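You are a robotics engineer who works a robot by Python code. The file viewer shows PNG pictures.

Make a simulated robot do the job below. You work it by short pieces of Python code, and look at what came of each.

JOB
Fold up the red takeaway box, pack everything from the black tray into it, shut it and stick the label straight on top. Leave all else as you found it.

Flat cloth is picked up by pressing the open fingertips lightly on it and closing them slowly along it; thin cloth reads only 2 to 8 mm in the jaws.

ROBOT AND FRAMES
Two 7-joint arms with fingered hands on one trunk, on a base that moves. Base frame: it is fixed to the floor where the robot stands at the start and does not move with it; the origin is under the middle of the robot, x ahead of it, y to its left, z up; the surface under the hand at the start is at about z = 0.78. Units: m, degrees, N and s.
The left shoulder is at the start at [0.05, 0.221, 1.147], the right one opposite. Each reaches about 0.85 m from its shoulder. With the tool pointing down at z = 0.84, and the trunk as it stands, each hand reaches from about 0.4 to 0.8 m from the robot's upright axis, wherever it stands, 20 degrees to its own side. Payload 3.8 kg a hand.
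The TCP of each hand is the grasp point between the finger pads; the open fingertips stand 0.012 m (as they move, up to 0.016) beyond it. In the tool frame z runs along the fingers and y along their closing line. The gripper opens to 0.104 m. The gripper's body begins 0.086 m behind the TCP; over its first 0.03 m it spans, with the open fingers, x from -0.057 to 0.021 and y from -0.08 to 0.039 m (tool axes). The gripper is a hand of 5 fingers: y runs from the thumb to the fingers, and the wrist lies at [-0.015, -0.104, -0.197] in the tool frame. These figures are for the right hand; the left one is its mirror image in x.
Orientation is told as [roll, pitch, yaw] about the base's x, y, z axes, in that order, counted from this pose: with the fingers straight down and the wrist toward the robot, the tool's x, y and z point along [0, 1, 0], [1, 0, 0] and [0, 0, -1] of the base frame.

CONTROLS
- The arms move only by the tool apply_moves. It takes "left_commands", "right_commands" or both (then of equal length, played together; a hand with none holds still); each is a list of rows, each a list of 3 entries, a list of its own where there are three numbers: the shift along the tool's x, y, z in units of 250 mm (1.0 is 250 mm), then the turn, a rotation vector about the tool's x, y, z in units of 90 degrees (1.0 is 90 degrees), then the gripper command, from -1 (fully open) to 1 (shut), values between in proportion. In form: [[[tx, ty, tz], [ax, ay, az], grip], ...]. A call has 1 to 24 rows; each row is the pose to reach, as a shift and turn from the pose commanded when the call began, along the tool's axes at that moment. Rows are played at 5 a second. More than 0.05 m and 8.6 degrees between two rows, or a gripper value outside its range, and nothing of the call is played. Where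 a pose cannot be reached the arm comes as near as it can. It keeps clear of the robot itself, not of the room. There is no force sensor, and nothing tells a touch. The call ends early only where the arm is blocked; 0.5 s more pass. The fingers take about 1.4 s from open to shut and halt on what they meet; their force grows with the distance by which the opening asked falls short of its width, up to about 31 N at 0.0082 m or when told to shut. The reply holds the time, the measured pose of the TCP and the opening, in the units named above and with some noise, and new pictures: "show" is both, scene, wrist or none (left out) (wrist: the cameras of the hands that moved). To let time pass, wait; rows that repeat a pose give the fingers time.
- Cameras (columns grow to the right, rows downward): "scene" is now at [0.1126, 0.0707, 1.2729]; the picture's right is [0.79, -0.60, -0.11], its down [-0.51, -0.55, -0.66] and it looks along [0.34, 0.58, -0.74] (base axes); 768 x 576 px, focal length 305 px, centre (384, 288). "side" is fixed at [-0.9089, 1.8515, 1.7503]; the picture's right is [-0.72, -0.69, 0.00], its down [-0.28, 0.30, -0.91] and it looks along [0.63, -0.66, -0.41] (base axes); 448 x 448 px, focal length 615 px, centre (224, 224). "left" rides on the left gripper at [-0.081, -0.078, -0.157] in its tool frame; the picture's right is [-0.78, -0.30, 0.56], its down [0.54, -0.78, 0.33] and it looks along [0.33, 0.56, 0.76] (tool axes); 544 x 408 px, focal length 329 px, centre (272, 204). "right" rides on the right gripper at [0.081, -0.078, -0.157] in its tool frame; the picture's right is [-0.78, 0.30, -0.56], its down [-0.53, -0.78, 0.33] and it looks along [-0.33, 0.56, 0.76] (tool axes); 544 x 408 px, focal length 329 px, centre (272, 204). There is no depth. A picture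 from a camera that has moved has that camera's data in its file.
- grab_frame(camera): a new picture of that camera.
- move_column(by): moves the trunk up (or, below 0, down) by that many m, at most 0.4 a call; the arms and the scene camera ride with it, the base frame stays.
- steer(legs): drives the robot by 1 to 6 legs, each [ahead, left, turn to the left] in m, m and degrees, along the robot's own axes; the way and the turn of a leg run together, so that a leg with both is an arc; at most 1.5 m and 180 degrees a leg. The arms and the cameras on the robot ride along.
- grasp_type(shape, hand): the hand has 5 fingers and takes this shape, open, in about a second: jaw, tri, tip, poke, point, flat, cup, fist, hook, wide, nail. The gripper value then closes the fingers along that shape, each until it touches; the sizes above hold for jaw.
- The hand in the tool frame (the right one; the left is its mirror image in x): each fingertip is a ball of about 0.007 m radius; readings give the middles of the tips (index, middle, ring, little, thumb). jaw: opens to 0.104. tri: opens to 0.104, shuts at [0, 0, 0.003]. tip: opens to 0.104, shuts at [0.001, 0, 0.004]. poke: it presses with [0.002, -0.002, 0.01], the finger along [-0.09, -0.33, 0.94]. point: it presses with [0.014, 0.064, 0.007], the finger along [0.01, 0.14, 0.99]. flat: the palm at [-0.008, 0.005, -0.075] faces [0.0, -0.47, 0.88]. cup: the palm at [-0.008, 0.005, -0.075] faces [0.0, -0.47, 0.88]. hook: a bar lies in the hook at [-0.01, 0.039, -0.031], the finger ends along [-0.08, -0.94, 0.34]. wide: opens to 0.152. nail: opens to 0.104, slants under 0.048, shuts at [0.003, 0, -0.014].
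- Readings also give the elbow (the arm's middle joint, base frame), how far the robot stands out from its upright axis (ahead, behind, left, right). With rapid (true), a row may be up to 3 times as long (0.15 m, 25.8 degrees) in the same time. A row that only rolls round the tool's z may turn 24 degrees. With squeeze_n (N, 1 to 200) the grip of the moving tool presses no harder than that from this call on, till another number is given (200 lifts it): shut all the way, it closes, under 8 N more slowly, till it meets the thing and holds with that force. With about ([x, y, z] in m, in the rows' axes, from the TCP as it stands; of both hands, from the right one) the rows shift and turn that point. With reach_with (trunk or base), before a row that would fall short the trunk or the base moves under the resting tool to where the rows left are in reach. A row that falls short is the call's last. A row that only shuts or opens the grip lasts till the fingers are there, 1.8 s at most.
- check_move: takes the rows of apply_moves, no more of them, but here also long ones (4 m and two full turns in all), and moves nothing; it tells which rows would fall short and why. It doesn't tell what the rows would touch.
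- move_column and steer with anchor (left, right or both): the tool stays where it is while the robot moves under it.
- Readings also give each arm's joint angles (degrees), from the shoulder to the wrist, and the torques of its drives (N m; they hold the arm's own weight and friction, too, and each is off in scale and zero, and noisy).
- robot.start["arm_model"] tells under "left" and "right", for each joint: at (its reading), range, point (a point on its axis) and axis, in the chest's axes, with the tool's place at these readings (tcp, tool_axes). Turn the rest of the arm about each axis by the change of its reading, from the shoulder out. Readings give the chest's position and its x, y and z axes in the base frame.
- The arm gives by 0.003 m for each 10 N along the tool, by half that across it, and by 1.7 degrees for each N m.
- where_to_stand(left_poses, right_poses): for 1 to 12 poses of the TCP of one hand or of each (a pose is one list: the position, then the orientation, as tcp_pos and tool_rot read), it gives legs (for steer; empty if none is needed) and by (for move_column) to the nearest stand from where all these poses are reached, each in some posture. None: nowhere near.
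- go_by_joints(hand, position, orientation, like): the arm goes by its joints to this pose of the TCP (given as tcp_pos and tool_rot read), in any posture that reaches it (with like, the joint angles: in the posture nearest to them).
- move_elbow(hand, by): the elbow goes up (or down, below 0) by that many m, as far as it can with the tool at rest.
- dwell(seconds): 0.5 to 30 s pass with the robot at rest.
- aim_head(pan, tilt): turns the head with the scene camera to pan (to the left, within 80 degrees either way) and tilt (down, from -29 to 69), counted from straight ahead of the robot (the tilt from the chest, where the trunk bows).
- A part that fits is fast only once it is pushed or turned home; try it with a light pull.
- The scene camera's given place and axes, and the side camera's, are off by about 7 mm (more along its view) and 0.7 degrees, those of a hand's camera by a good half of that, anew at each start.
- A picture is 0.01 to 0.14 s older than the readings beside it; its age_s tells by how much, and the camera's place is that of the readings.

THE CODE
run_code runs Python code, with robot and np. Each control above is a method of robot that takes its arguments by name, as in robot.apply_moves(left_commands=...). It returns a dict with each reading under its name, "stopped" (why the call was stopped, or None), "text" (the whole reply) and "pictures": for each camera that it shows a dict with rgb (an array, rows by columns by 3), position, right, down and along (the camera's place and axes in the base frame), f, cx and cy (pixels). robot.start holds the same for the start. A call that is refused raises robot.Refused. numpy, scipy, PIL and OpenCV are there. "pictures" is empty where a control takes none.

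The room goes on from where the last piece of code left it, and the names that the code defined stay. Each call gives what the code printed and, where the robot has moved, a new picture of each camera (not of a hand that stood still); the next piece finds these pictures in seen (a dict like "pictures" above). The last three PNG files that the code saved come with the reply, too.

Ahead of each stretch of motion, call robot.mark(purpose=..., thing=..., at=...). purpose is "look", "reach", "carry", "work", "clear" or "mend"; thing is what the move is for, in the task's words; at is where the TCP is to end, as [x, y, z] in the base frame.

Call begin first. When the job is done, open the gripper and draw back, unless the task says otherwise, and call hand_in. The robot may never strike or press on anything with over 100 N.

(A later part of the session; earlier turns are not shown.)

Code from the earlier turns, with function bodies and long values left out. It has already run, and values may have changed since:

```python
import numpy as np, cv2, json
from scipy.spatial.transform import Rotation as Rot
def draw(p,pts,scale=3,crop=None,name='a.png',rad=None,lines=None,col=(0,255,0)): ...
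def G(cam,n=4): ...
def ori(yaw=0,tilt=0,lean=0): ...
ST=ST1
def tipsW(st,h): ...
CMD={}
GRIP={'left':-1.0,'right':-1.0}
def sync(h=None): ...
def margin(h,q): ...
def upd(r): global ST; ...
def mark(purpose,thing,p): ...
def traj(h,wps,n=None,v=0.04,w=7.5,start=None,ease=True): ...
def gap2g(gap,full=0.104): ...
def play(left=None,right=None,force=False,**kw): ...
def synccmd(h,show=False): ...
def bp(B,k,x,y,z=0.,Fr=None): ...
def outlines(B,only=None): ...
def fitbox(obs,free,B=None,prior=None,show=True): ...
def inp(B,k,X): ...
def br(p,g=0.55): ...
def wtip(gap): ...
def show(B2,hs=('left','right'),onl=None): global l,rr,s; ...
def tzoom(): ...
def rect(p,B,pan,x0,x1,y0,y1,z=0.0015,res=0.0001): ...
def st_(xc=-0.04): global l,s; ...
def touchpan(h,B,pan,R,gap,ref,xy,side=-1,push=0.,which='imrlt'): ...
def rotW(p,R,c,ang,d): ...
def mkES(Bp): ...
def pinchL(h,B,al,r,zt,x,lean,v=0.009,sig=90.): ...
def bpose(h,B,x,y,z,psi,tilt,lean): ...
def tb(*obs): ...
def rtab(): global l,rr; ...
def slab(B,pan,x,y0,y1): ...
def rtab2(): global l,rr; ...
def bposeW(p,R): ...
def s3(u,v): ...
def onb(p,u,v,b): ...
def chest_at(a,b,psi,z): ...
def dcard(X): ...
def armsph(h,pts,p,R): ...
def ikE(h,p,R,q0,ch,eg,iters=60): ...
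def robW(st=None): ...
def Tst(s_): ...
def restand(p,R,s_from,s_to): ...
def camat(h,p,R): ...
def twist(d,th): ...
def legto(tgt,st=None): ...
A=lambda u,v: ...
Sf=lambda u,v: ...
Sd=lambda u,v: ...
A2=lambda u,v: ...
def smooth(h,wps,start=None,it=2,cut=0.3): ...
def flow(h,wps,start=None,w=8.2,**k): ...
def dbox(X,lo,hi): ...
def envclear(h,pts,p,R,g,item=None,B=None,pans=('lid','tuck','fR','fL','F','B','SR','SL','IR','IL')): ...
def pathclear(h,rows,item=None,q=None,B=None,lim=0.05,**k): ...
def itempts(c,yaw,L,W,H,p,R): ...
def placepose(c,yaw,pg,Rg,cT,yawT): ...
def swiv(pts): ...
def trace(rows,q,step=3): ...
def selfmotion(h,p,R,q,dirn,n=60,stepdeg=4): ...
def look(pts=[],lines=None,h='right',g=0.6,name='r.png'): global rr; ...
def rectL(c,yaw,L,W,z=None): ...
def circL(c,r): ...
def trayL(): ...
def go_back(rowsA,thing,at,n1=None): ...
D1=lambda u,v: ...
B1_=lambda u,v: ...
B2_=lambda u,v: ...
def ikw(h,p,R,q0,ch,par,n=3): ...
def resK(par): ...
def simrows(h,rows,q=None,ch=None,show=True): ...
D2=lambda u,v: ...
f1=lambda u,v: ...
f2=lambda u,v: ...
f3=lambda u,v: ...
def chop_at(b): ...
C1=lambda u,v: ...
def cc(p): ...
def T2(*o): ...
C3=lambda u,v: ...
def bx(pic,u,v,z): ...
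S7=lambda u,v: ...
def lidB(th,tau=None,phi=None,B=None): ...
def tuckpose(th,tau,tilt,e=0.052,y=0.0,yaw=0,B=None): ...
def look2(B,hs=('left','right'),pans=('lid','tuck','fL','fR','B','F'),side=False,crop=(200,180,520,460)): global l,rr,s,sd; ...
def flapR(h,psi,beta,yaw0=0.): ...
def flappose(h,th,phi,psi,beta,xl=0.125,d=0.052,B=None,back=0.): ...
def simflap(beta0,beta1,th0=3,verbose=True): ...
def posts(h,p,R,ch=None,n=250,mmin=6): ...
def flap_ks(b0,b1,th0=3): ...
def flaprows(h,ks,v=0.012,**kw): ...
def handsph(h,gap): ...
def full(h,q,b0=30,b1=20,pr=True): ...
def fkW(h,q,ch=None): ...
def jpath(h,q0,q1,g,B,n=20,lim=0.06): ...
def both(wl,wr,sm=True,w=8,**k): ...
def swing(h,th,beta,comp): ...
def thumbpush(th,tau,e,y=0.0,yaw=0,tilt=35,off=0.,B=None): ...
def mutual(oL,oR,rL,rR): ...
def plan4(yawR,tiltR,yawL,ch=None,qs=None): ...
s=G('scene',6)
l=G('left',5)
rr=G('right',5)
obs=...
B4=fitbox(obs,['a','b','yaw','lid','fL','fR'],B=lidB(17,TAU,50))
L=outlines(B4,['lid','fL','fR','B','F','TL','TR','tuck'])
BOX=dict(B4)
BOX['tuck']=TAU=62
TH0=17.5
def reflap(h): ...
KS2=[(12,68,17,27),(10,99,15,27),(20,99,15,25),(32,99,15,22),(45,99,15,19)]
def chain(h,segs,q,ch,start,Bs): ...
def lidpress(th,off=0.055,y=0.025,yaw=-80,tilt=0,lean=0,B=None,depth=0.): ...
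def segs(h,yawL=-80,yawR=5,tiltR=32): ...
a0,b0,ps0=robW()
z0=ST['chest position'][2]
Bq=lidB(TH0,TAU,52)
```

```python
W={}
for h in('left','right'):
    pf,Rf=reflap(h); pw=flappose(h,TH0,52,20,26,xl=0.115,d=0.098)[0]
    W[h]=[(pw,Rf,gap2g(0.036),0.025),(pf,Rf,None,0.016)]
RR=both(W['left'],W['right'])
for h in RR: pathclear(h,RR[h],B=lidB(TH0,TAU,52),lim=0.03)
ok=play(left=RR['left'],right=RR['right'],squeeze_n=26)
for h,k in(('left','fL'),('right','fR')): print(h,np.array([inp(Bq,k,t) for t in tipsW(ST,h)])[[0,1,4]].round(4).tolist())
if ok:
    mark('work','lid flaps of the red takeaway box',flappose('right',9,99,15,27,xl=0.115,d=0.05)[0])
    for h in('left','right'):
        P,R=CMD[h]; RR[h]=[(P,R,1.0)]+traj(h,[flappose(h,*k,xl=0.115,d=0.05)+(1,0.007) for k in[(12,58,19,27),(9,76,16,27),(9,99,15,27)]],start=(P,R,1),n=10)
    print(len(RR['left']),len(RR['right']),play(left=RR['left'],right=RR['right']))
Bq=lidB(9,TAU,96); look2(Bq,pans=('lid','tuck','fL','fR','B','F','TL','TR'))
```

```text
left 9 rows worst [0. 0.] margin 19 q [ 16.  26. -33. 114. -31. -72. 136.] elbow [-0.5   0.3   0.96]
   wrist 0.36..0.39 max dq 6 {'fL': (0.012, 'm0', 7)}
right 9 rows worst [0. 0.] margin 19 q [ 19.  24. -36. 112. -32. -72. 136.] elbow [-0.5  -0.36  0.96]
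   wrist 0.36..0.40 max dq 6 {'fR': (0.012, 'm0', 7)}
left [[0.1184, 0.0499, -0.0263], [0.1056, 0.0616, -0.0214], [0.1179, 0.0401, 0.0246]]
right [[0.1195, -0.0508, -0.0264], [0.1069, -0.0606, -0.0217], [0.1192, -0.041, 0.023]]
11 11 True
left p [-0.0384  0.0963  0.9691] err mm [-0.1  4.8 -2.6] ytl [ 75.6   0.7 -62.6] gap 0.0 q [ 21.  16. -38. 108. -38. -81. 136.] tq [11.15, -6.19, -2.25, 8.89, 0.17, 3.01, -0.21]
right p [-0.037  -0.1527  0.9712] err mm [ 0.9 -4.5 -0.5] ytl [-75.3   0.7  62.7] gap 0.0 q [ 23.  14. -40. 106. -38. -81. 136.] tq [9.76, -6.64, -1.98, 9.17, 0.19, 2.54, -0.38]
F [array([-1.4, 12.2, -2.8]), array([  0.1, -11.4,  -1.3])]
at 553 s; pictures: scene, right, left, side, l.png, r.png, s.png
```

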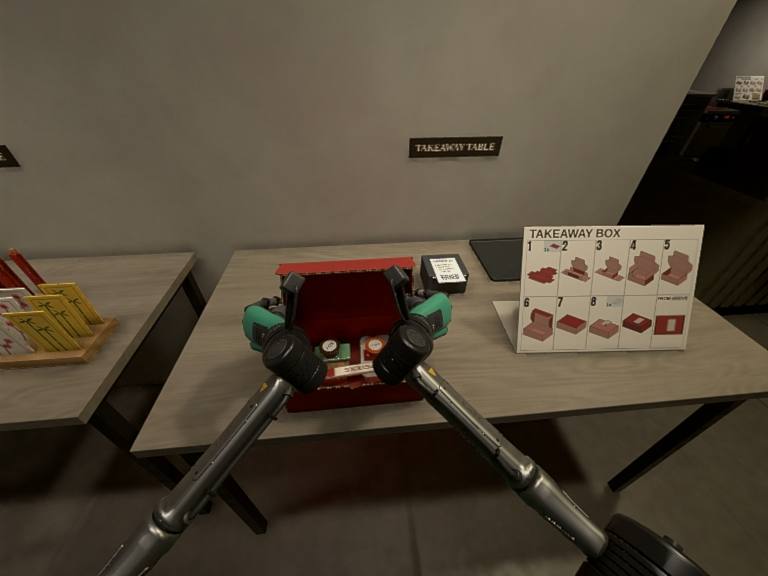

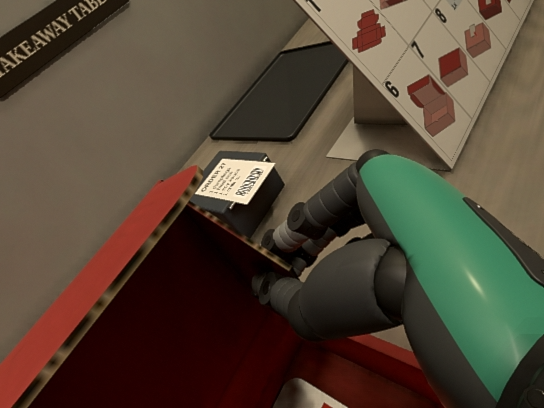

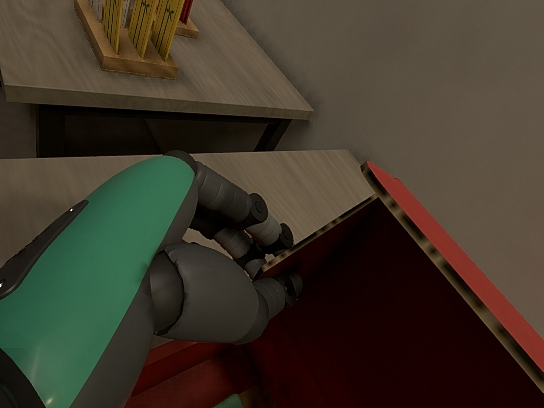

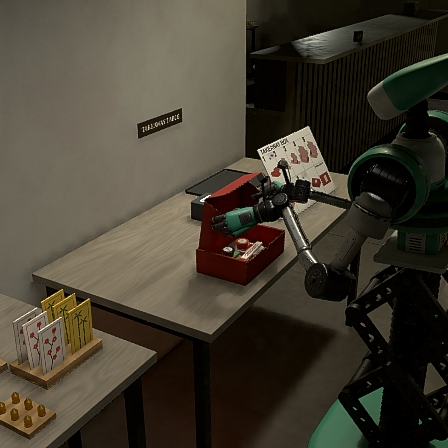

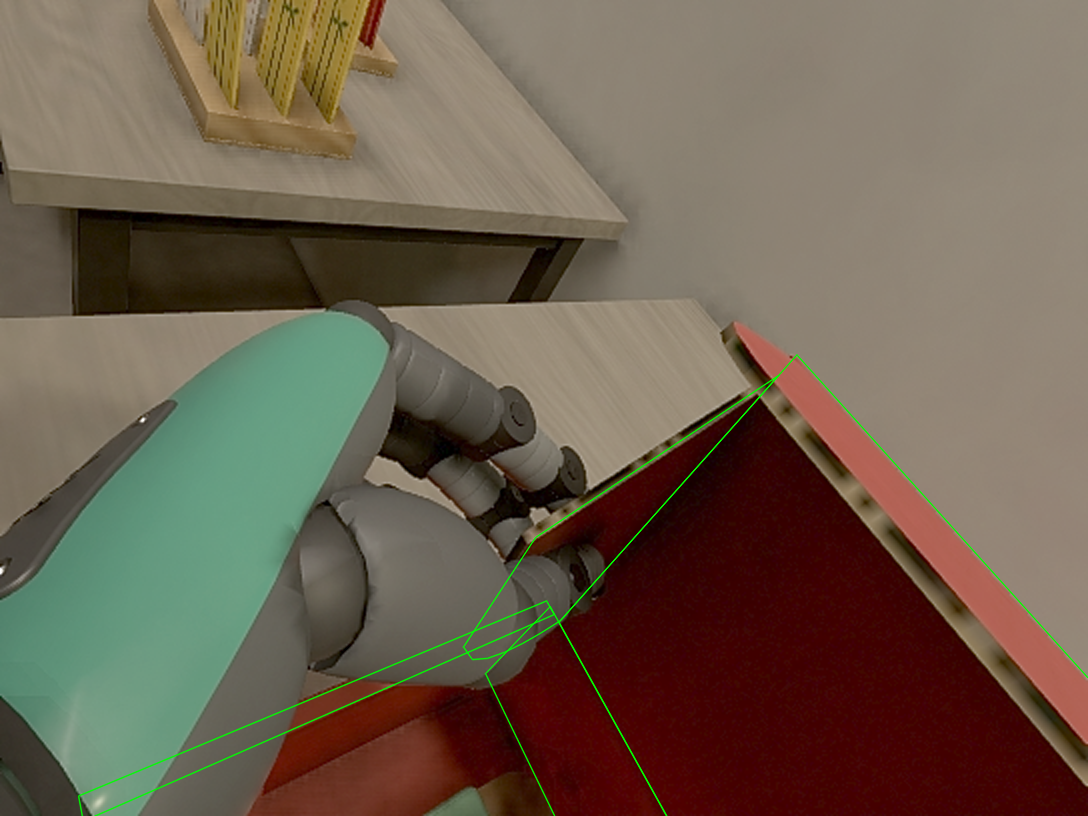

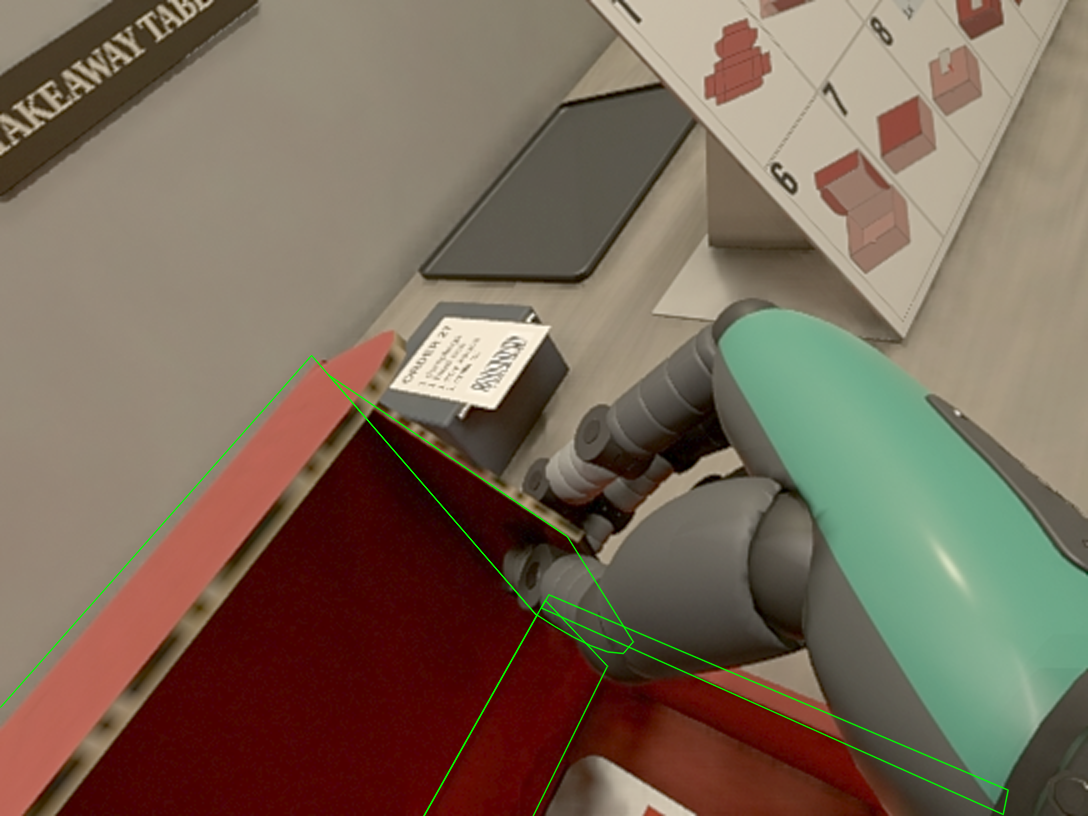

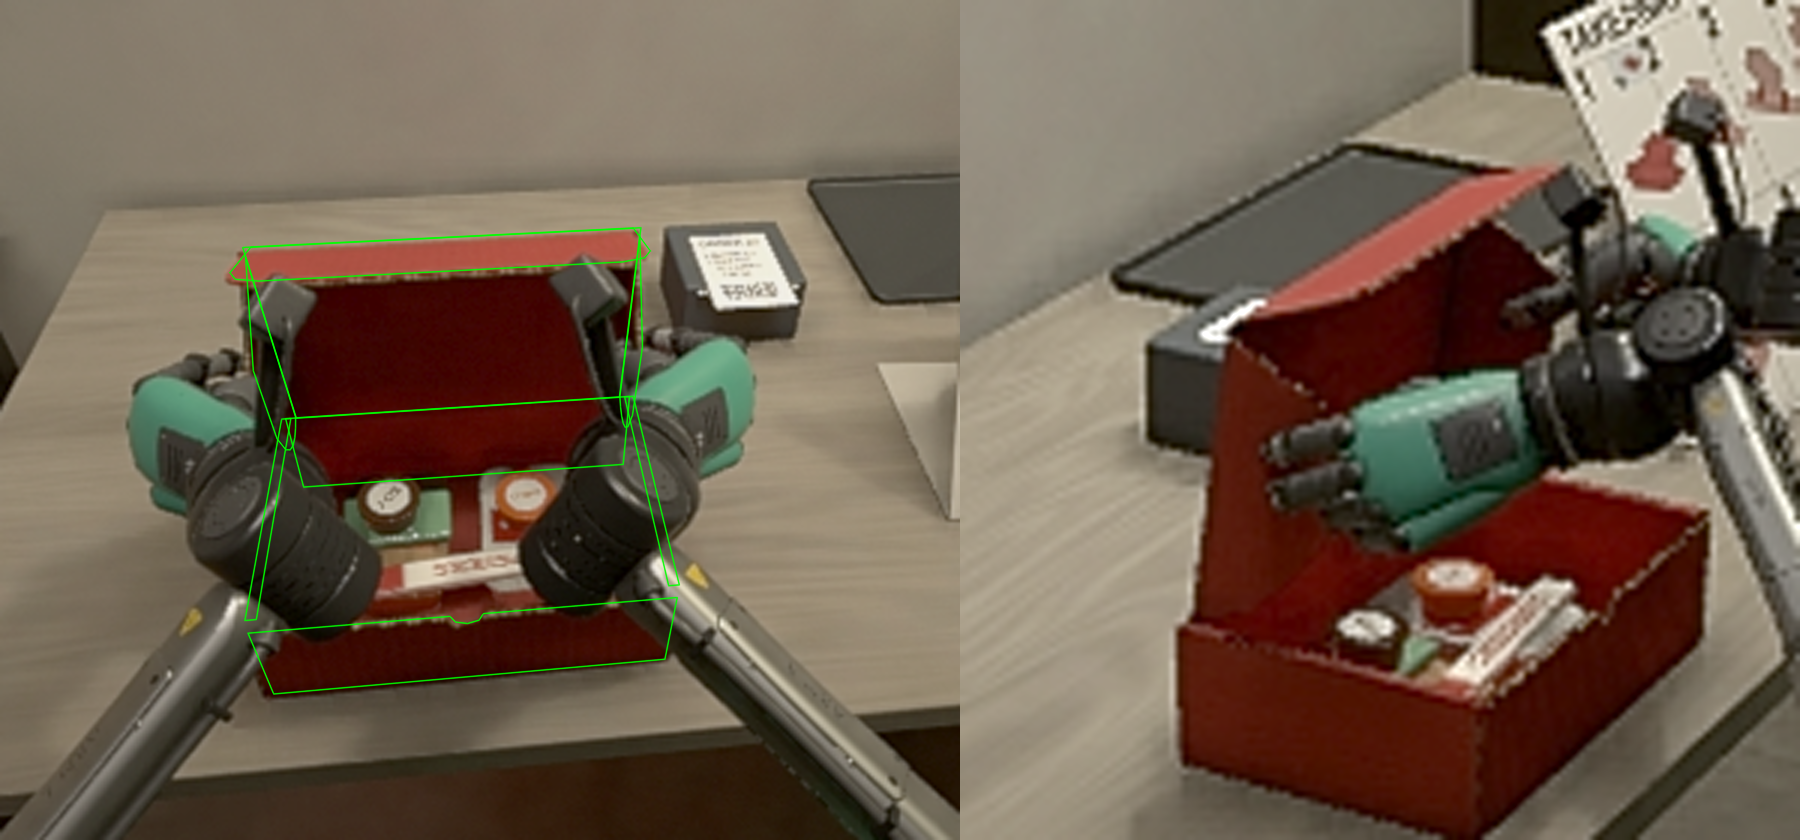

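```python
hz=bp(BOX,'lid',0,0); ax=Rot.from_euler('z',BOX['yaw'],degrees=True).apply([0,-1,0]); th0=9.5
RR={}
for h in('left','right'):
    sg=1 if h=='left' else -1
    w=[swing(h,th,b,cp)+(1,0.009) for th,b,cp in[(17,25.5,0.002),(26,23.5,0.0028),(35,21.5,0.0028),(45,18.5,0.0025)]]
    w+=[(w[-1][0]+[0,sg*0.0075,0],w[-1][1],1,0.005)]
    RR[h]=traj(h,w,w=5,n=13); simrows(h,RR[h])
mark('work','lid of the red takeaway box',RR['right'][-1][0])
print(len(RR['left']),len(RR['right']),play(left=RR['left'],right=RR['right']))
Bq=lidB(43,TAU,90); look2(Bq,pans=('lid','tuck','fL','fR','B','F','TL','TR'))
for h,k in(('left','fL'),('right','fR')): print(h,np.array([inp(Bq,k,t) for t in tipsW(ST,h)])[[0,1,4]].round(4).tolist())
```

```text
left 13 rows worst [0. 0.] margin 16 q [ 10.  22. -42. 109. -52. -73. 156.] elbow [-0.53  0.28  0.94]
right 13 rows worst [0. 0.] margin 16 q [ 12.  20. -44. 107. -52. -73. 156.] elbow [-0.53 -0.34  0.94]
13 13 True
left p [-0.0844  0.1003  0.9151] err mm [0.9 1.3 3.2] ytl [ 74.    1.6 -71.9] gap 0.0 q [ 10.  22. -42. 108. -52. -73. 156.] tq [6.35, -1.31, 0.01, 6.48, -0.16, 1.48, -0.37]
right p [-0.0846 -0.1587  0.9159] err mm [ 0.3 -2.9  4. ] ytl [-75.5  -0.3  72.4] gap 0.0 q [ 12.  21. -45. 107. -52. -73. 157.] tq [4.87, -2.01, -0.89, 7.84, 0.09, 1.73, -0.71]
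F [array([-2.1,  5.9,  2.4]), array([-0.9, -8.1,  3.9])]
left [[0.1155, 0.0415, -0.0067], [0.1062, 0.0556, -0.0062], [0.1141, 0.051, 0.0056]]
right [[0.1165, -0.0397, -0.004], [0.1097, -0.0552, -0.0048], [0.1161, -0.0513, 0.0064]]
at 557 s; pictures: scene, right, left, side, l.png, r.png, s.png
```

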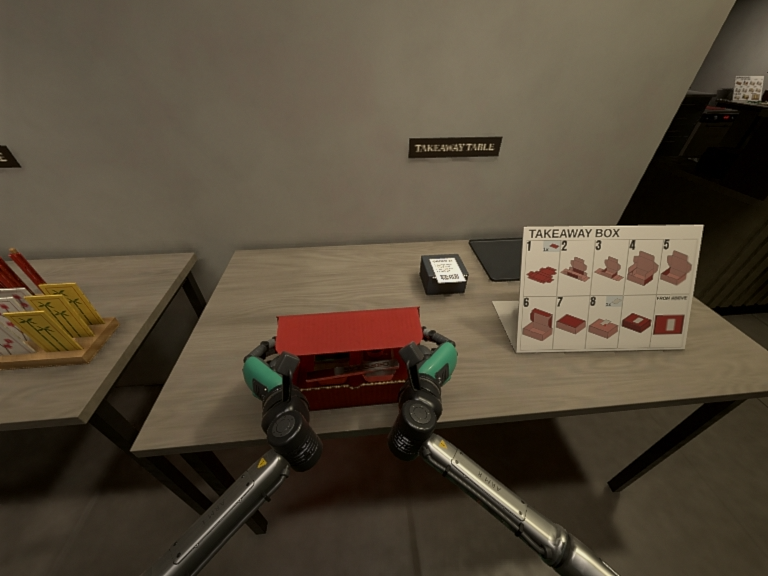

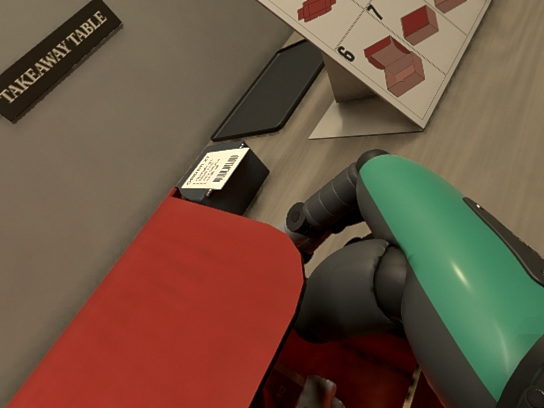

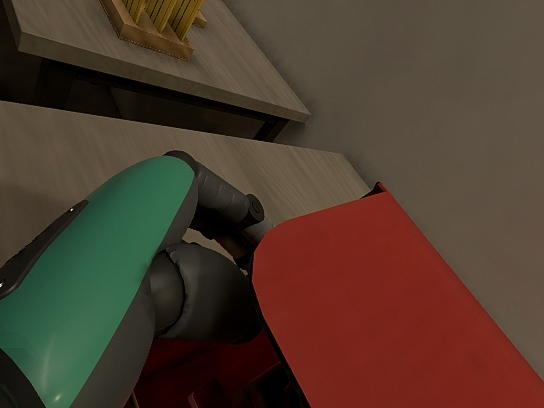

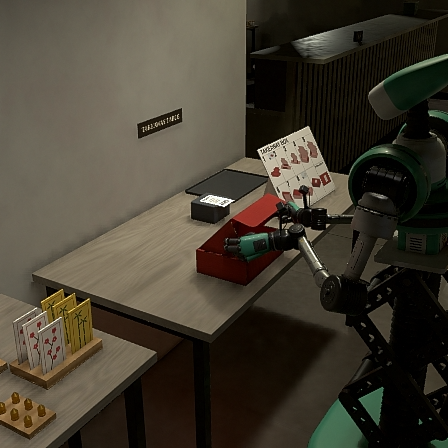

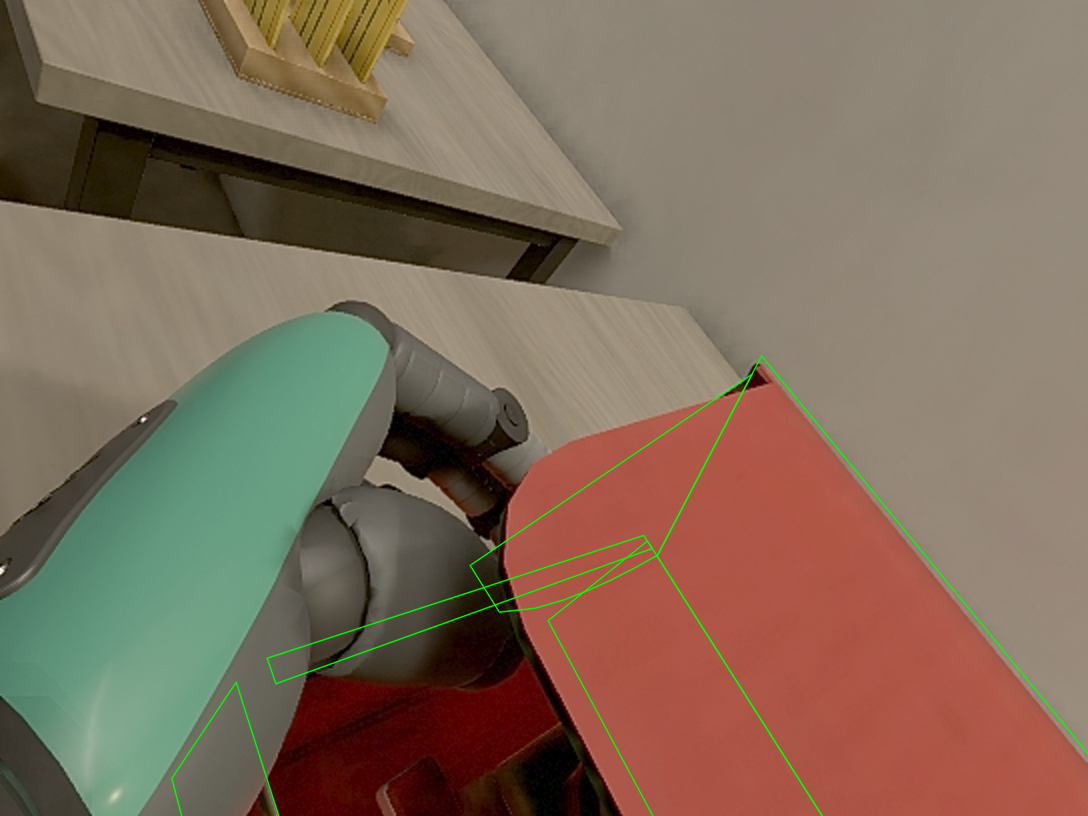

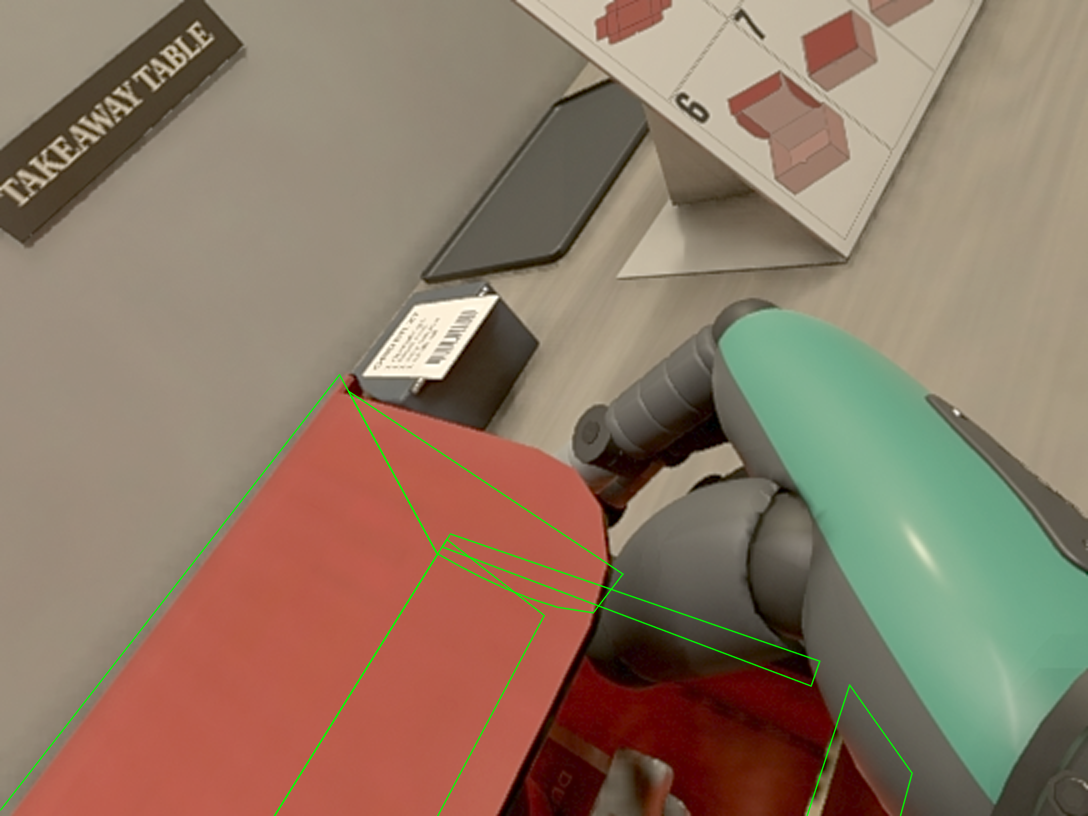

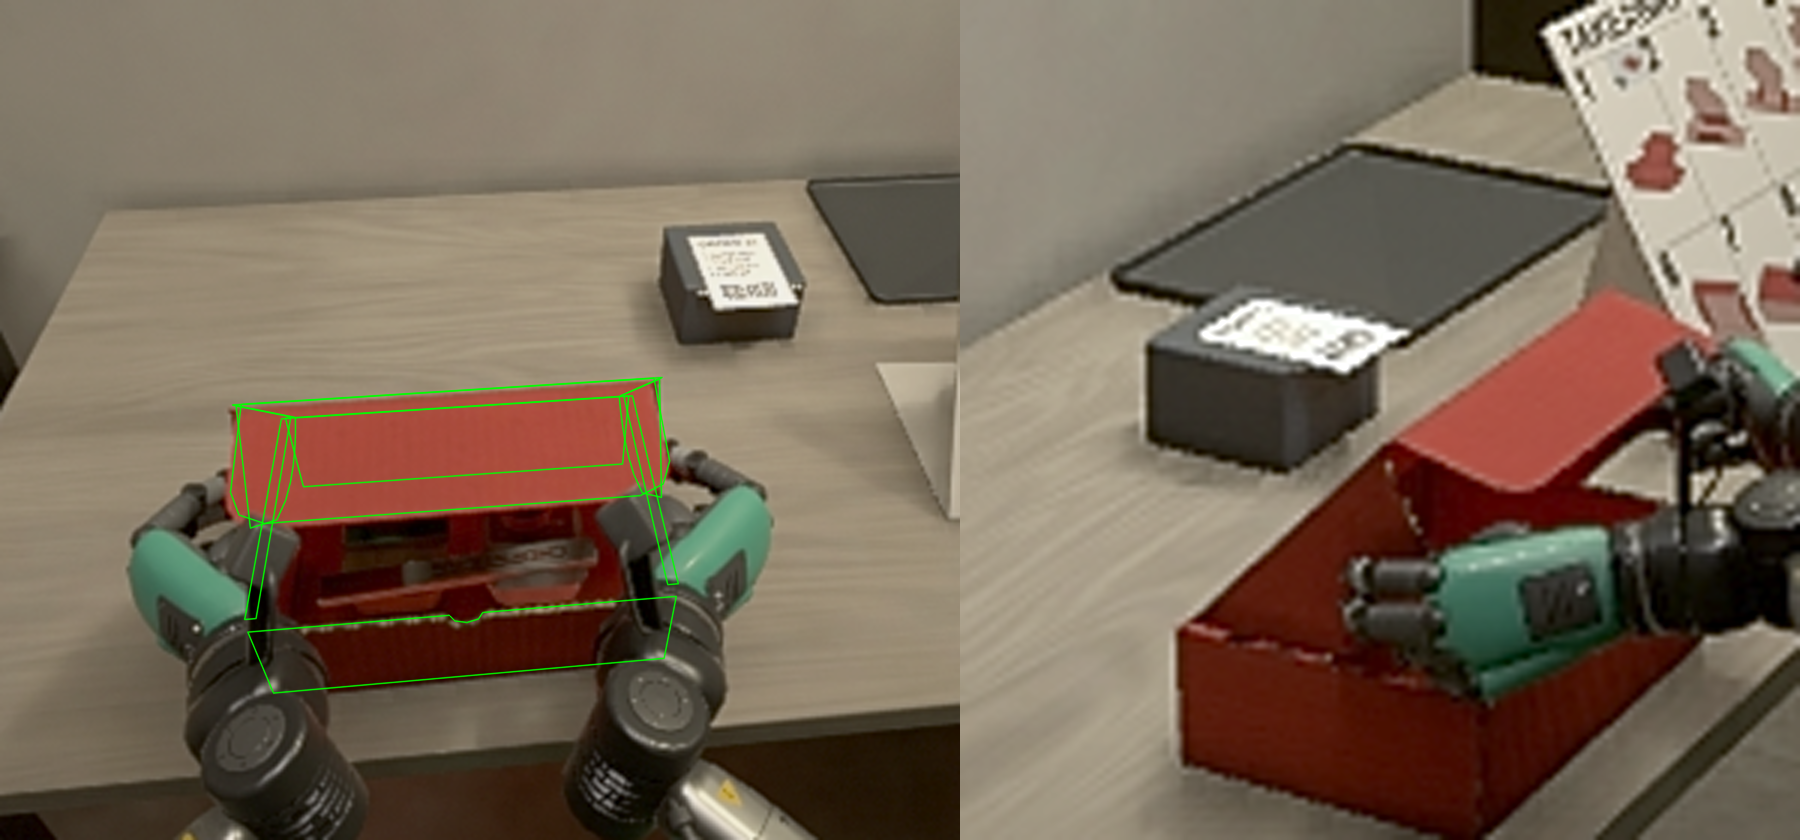

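```python
h='left'; P,R=CMD[h]; YL=-76
p1,R1=lidpress(43,yaw=YL,depth=-0.012)
r0=[(P+[0,0.003,0.0005],R,1.0),(P+[0,0.0045,0.0015],R,1.0),(P+[-0.001,0.0045,0.0025],R,gap2g(0.012)),(P+[-0.003,0.0045,0.003],R,gap2g(0.024))]
P1=r0[-1][0]
rl=r0+flow(h,[(P1+[-0.046,0.008,0.001],R,gap2g(0.028),0.014),(P1+[-0.047,0.075,0.025],ori(55,0,-58),gap2g(0.02),0.04),(np.array([-0.01,0.18,0.975]),ori(0,0,-25),1,0.045),(p1+[0.012,0.06,0.025],ori(YL+25,0,-8),1,0.04),(p1,R1,1,0.025)],start=r0[-1])
Pr,Rr_=CMD['right']
rr_=[(Pr+[0,-0.003,0],Rr_,1.0),(Pr+[0,-0.0055,-0.0005],Rr_,1.0)]; rr_+= [(Pr+[0,-0.006,-0.001],Rr_,1.0)]*(len(rl)-2)
pathclear(h,rl[4:],B=lidB(43,TAU,90),lim=0.03)
print(mutual(simrows('left',rl,show=False),simrows('right',rr_,show=False),rl,rr_))
mark('reach','top of the lid of the red takeaway box',p1)
ok=play(left=rl[:4],right=rr_[:4]) and play(left=rl[4:])
Bq=lidB(42,TAU,90); look2(Bq,pans=('lid','tuck','fL','fR','B','F','TL','TR'))
print(np.array([inp(Bq,'lid',t) for t in tipsW(ST,'left')])[[0,1,4]].round(4).tolist(),ST['left_fingertips'])
```

```text
left 24 rows worst [0. 0.] margin 15 q [ 73.  17. -60.  53.  88. -69. -51.] elbow [-0.31  0.25  1.13]
   wrist 0.32..0.58 max dq 16 {'lid': (0.014, 'i0', 23), 'tuck': (0.021, 't3', 0), 'fL': (0.003, 't0', 1), 'F': (0.026, 'l1', 0), 'SL': (0.024, 'l1', 0), 'IL': (0.027, 'l1', 0)}
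(np.float64(0.062), 0, (np.int64(17), np.int64(17)))
left p [-0.0026  0.0033  0.9423] err mm [-0.1 -1.2  0.9] ytl [-76.2  -0.2   0.4] gap 0.0 q [ 72.  17. -59.  53.  86. -70. -50.] tq [17.03, -0.94, 5.36, 3.79, 0.61, 0.46, -0.12]
right p [-0.086  -0.1593  0.9134] err mm [-1.2  2.5  2.5] ytl [-75.2  -0.6  71.8] gap 0.0 q [ 12.  22. -44. 108. -51. -73. 156.] tq [4.58, 2.26, 2.7, 6.09, -0.47, -0.12, -0.48]
F [array([ 0.2, -0. ,  0.5]), array([-0.5,  0.9,  3.6])]
[[0.0844, 0.027, -0.0179], [0.0762, 0.0386, -0.0335], [0.0812, 0.0244, -0.0274]] [[-0.0102, 0.0022, 0.0031], [0.0091, -0.0051, -0.0011], [0.0246, -0.0034, -0.0652], [0.0363, -0.0057, -0.0703], [-0.0019, 0.0069, -0.0009]]
at 564 s; pictures: scene, left, side, l.png, r.png, s.png
```

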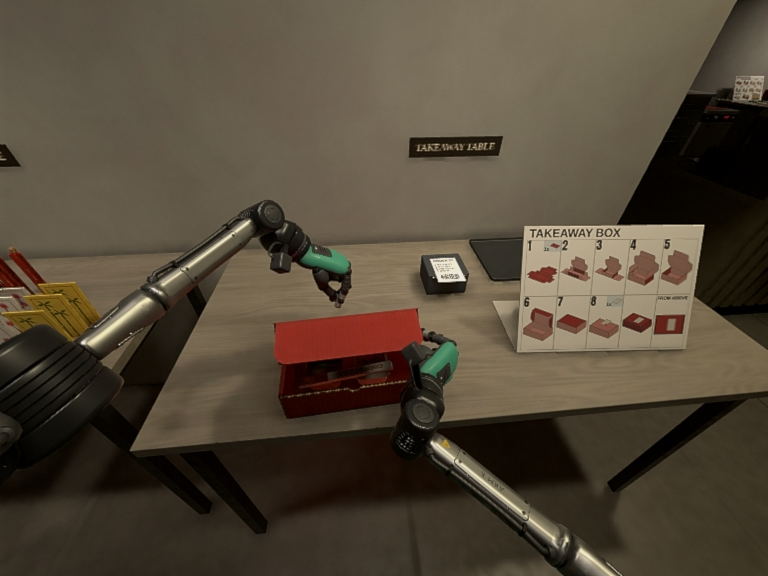

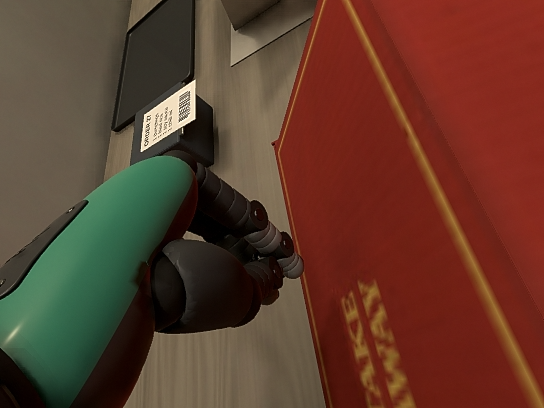

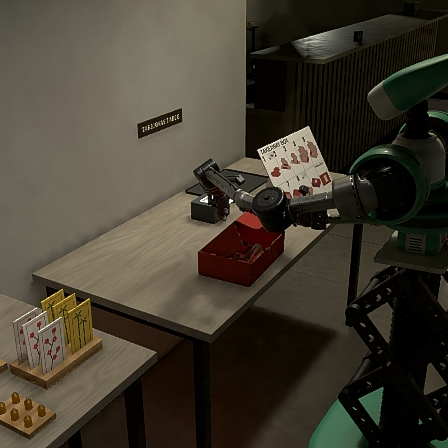

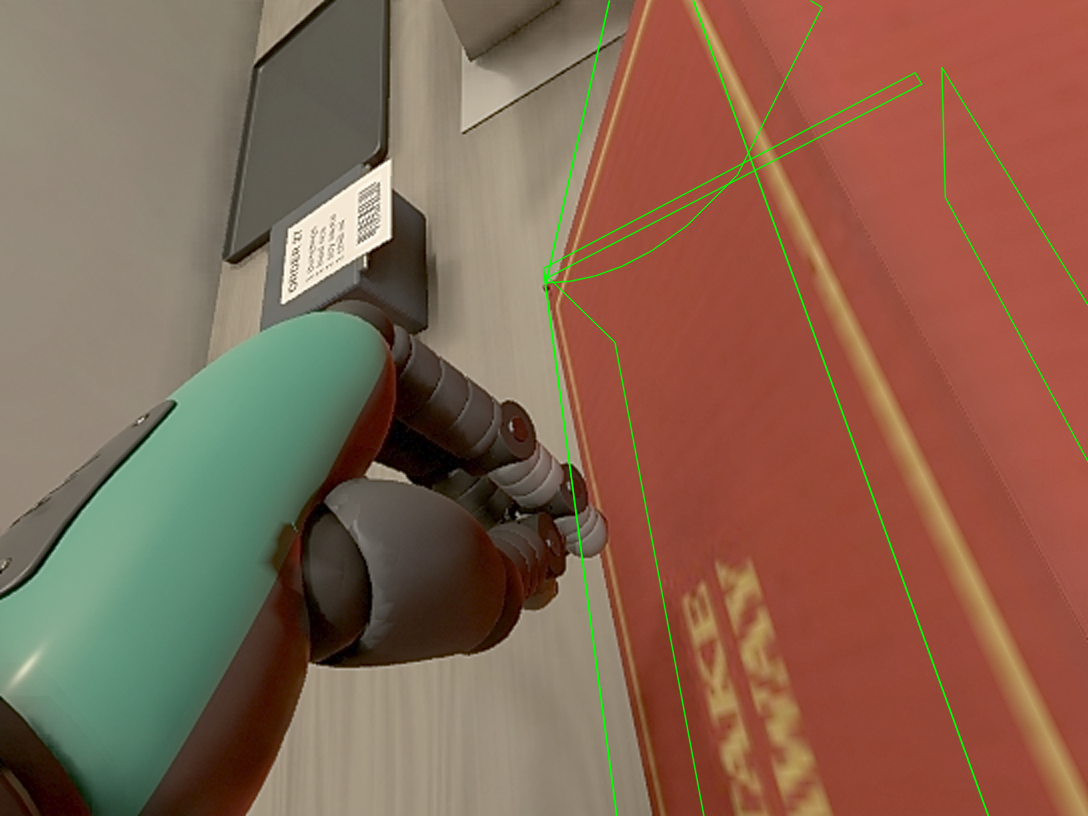

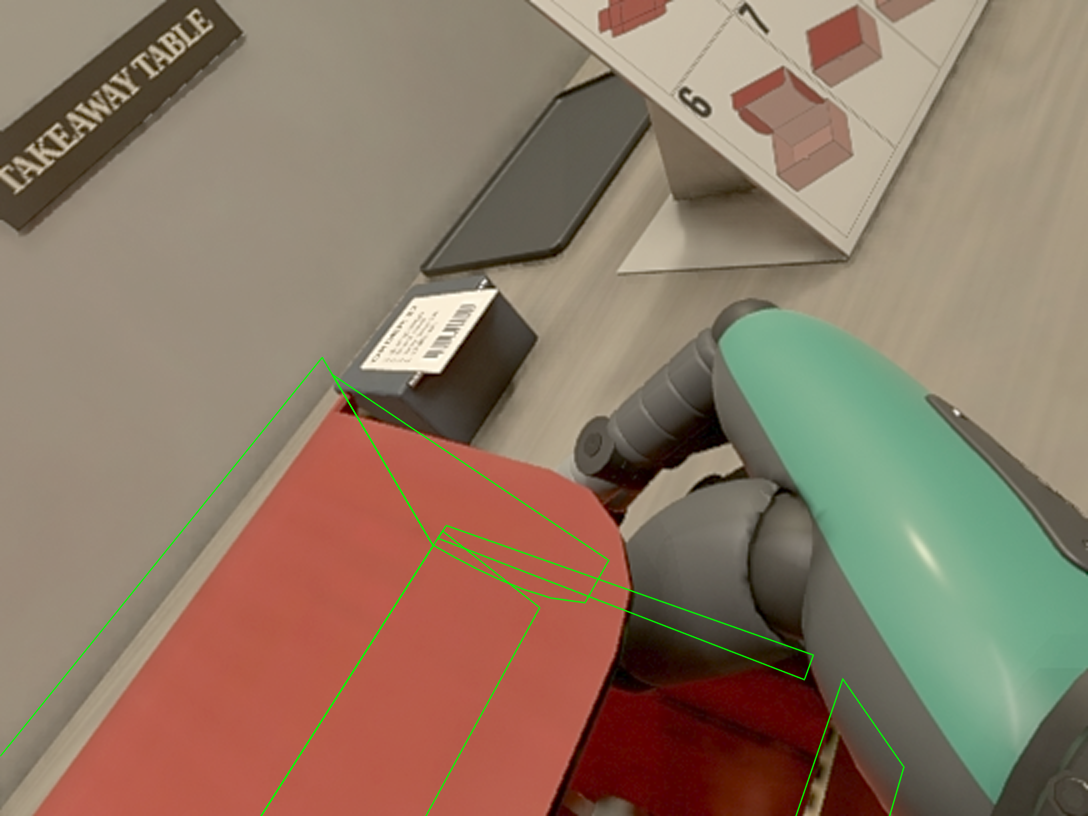

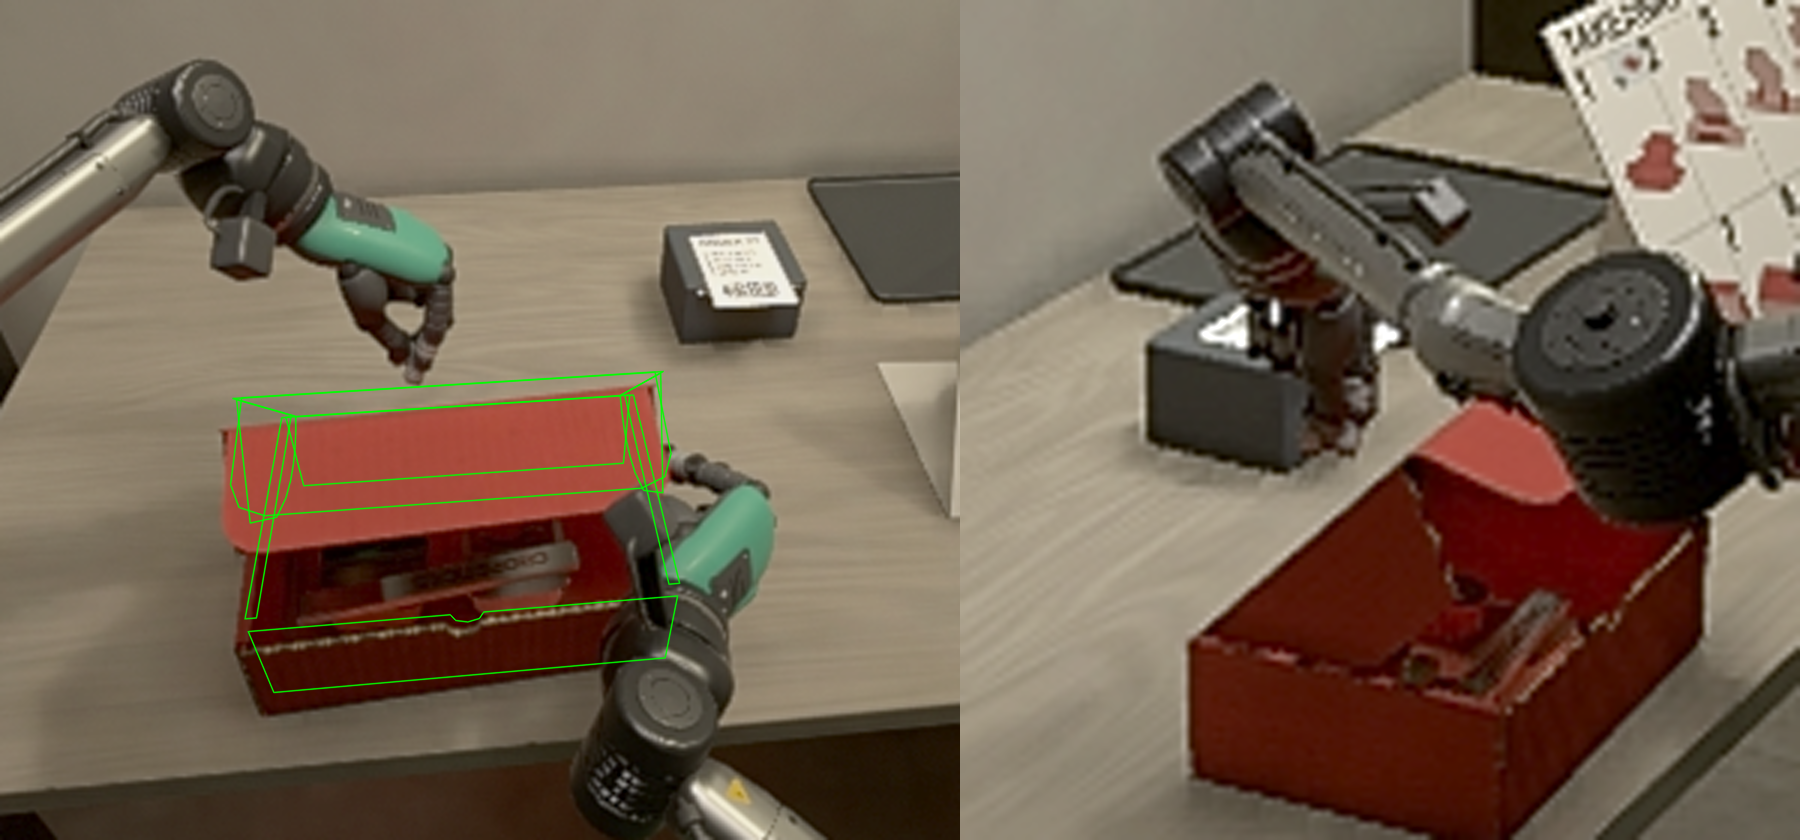

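```python
s=G('scene',8); sd=G('side',8); LL1=G('left',6)
obs=[(s,'F',-.0715,0,200+459/3,180+633/3),(s,'base',-.0935,.1395,200+264/3,180+716/3,-0.0015),(s,'F',-.082,.135,200+241/3,180+651/3),(s,'lid',.181,.127,200+221/3,180+430/3),(s,'lid',.181,-.127,200+654/3,180+385/3),
     (rr,'lid',.181,-.127,345/2,396/2),(LL1,'B',.083,-.135,546/2,288/2)]
B5=fitbox(obs,['a','b','yaw','lid'],B=lidB(44,TAU,90)); print('theta',B5['lid']+B5['B']-90)
L=outlines(B5,['lid','fL','B','F','tuck'])
draw(br(s,0.45),[],7,(262,295,442,430),'s.png',lines=L); draw(br(sd,0.45),[],10,(190,205,295,290),'sd.png'); draw(br(LL1,0.7),[],2,None,'l.png',lines=L)
```

```text
{'a': -0.0647, 'b': -0.0217, 'yaw': 2.6586, 'lid': 42.9335} res 1.8 
theta 44.84861001970805
at 564 s; pictures: s.png, sd.png, l.png
```

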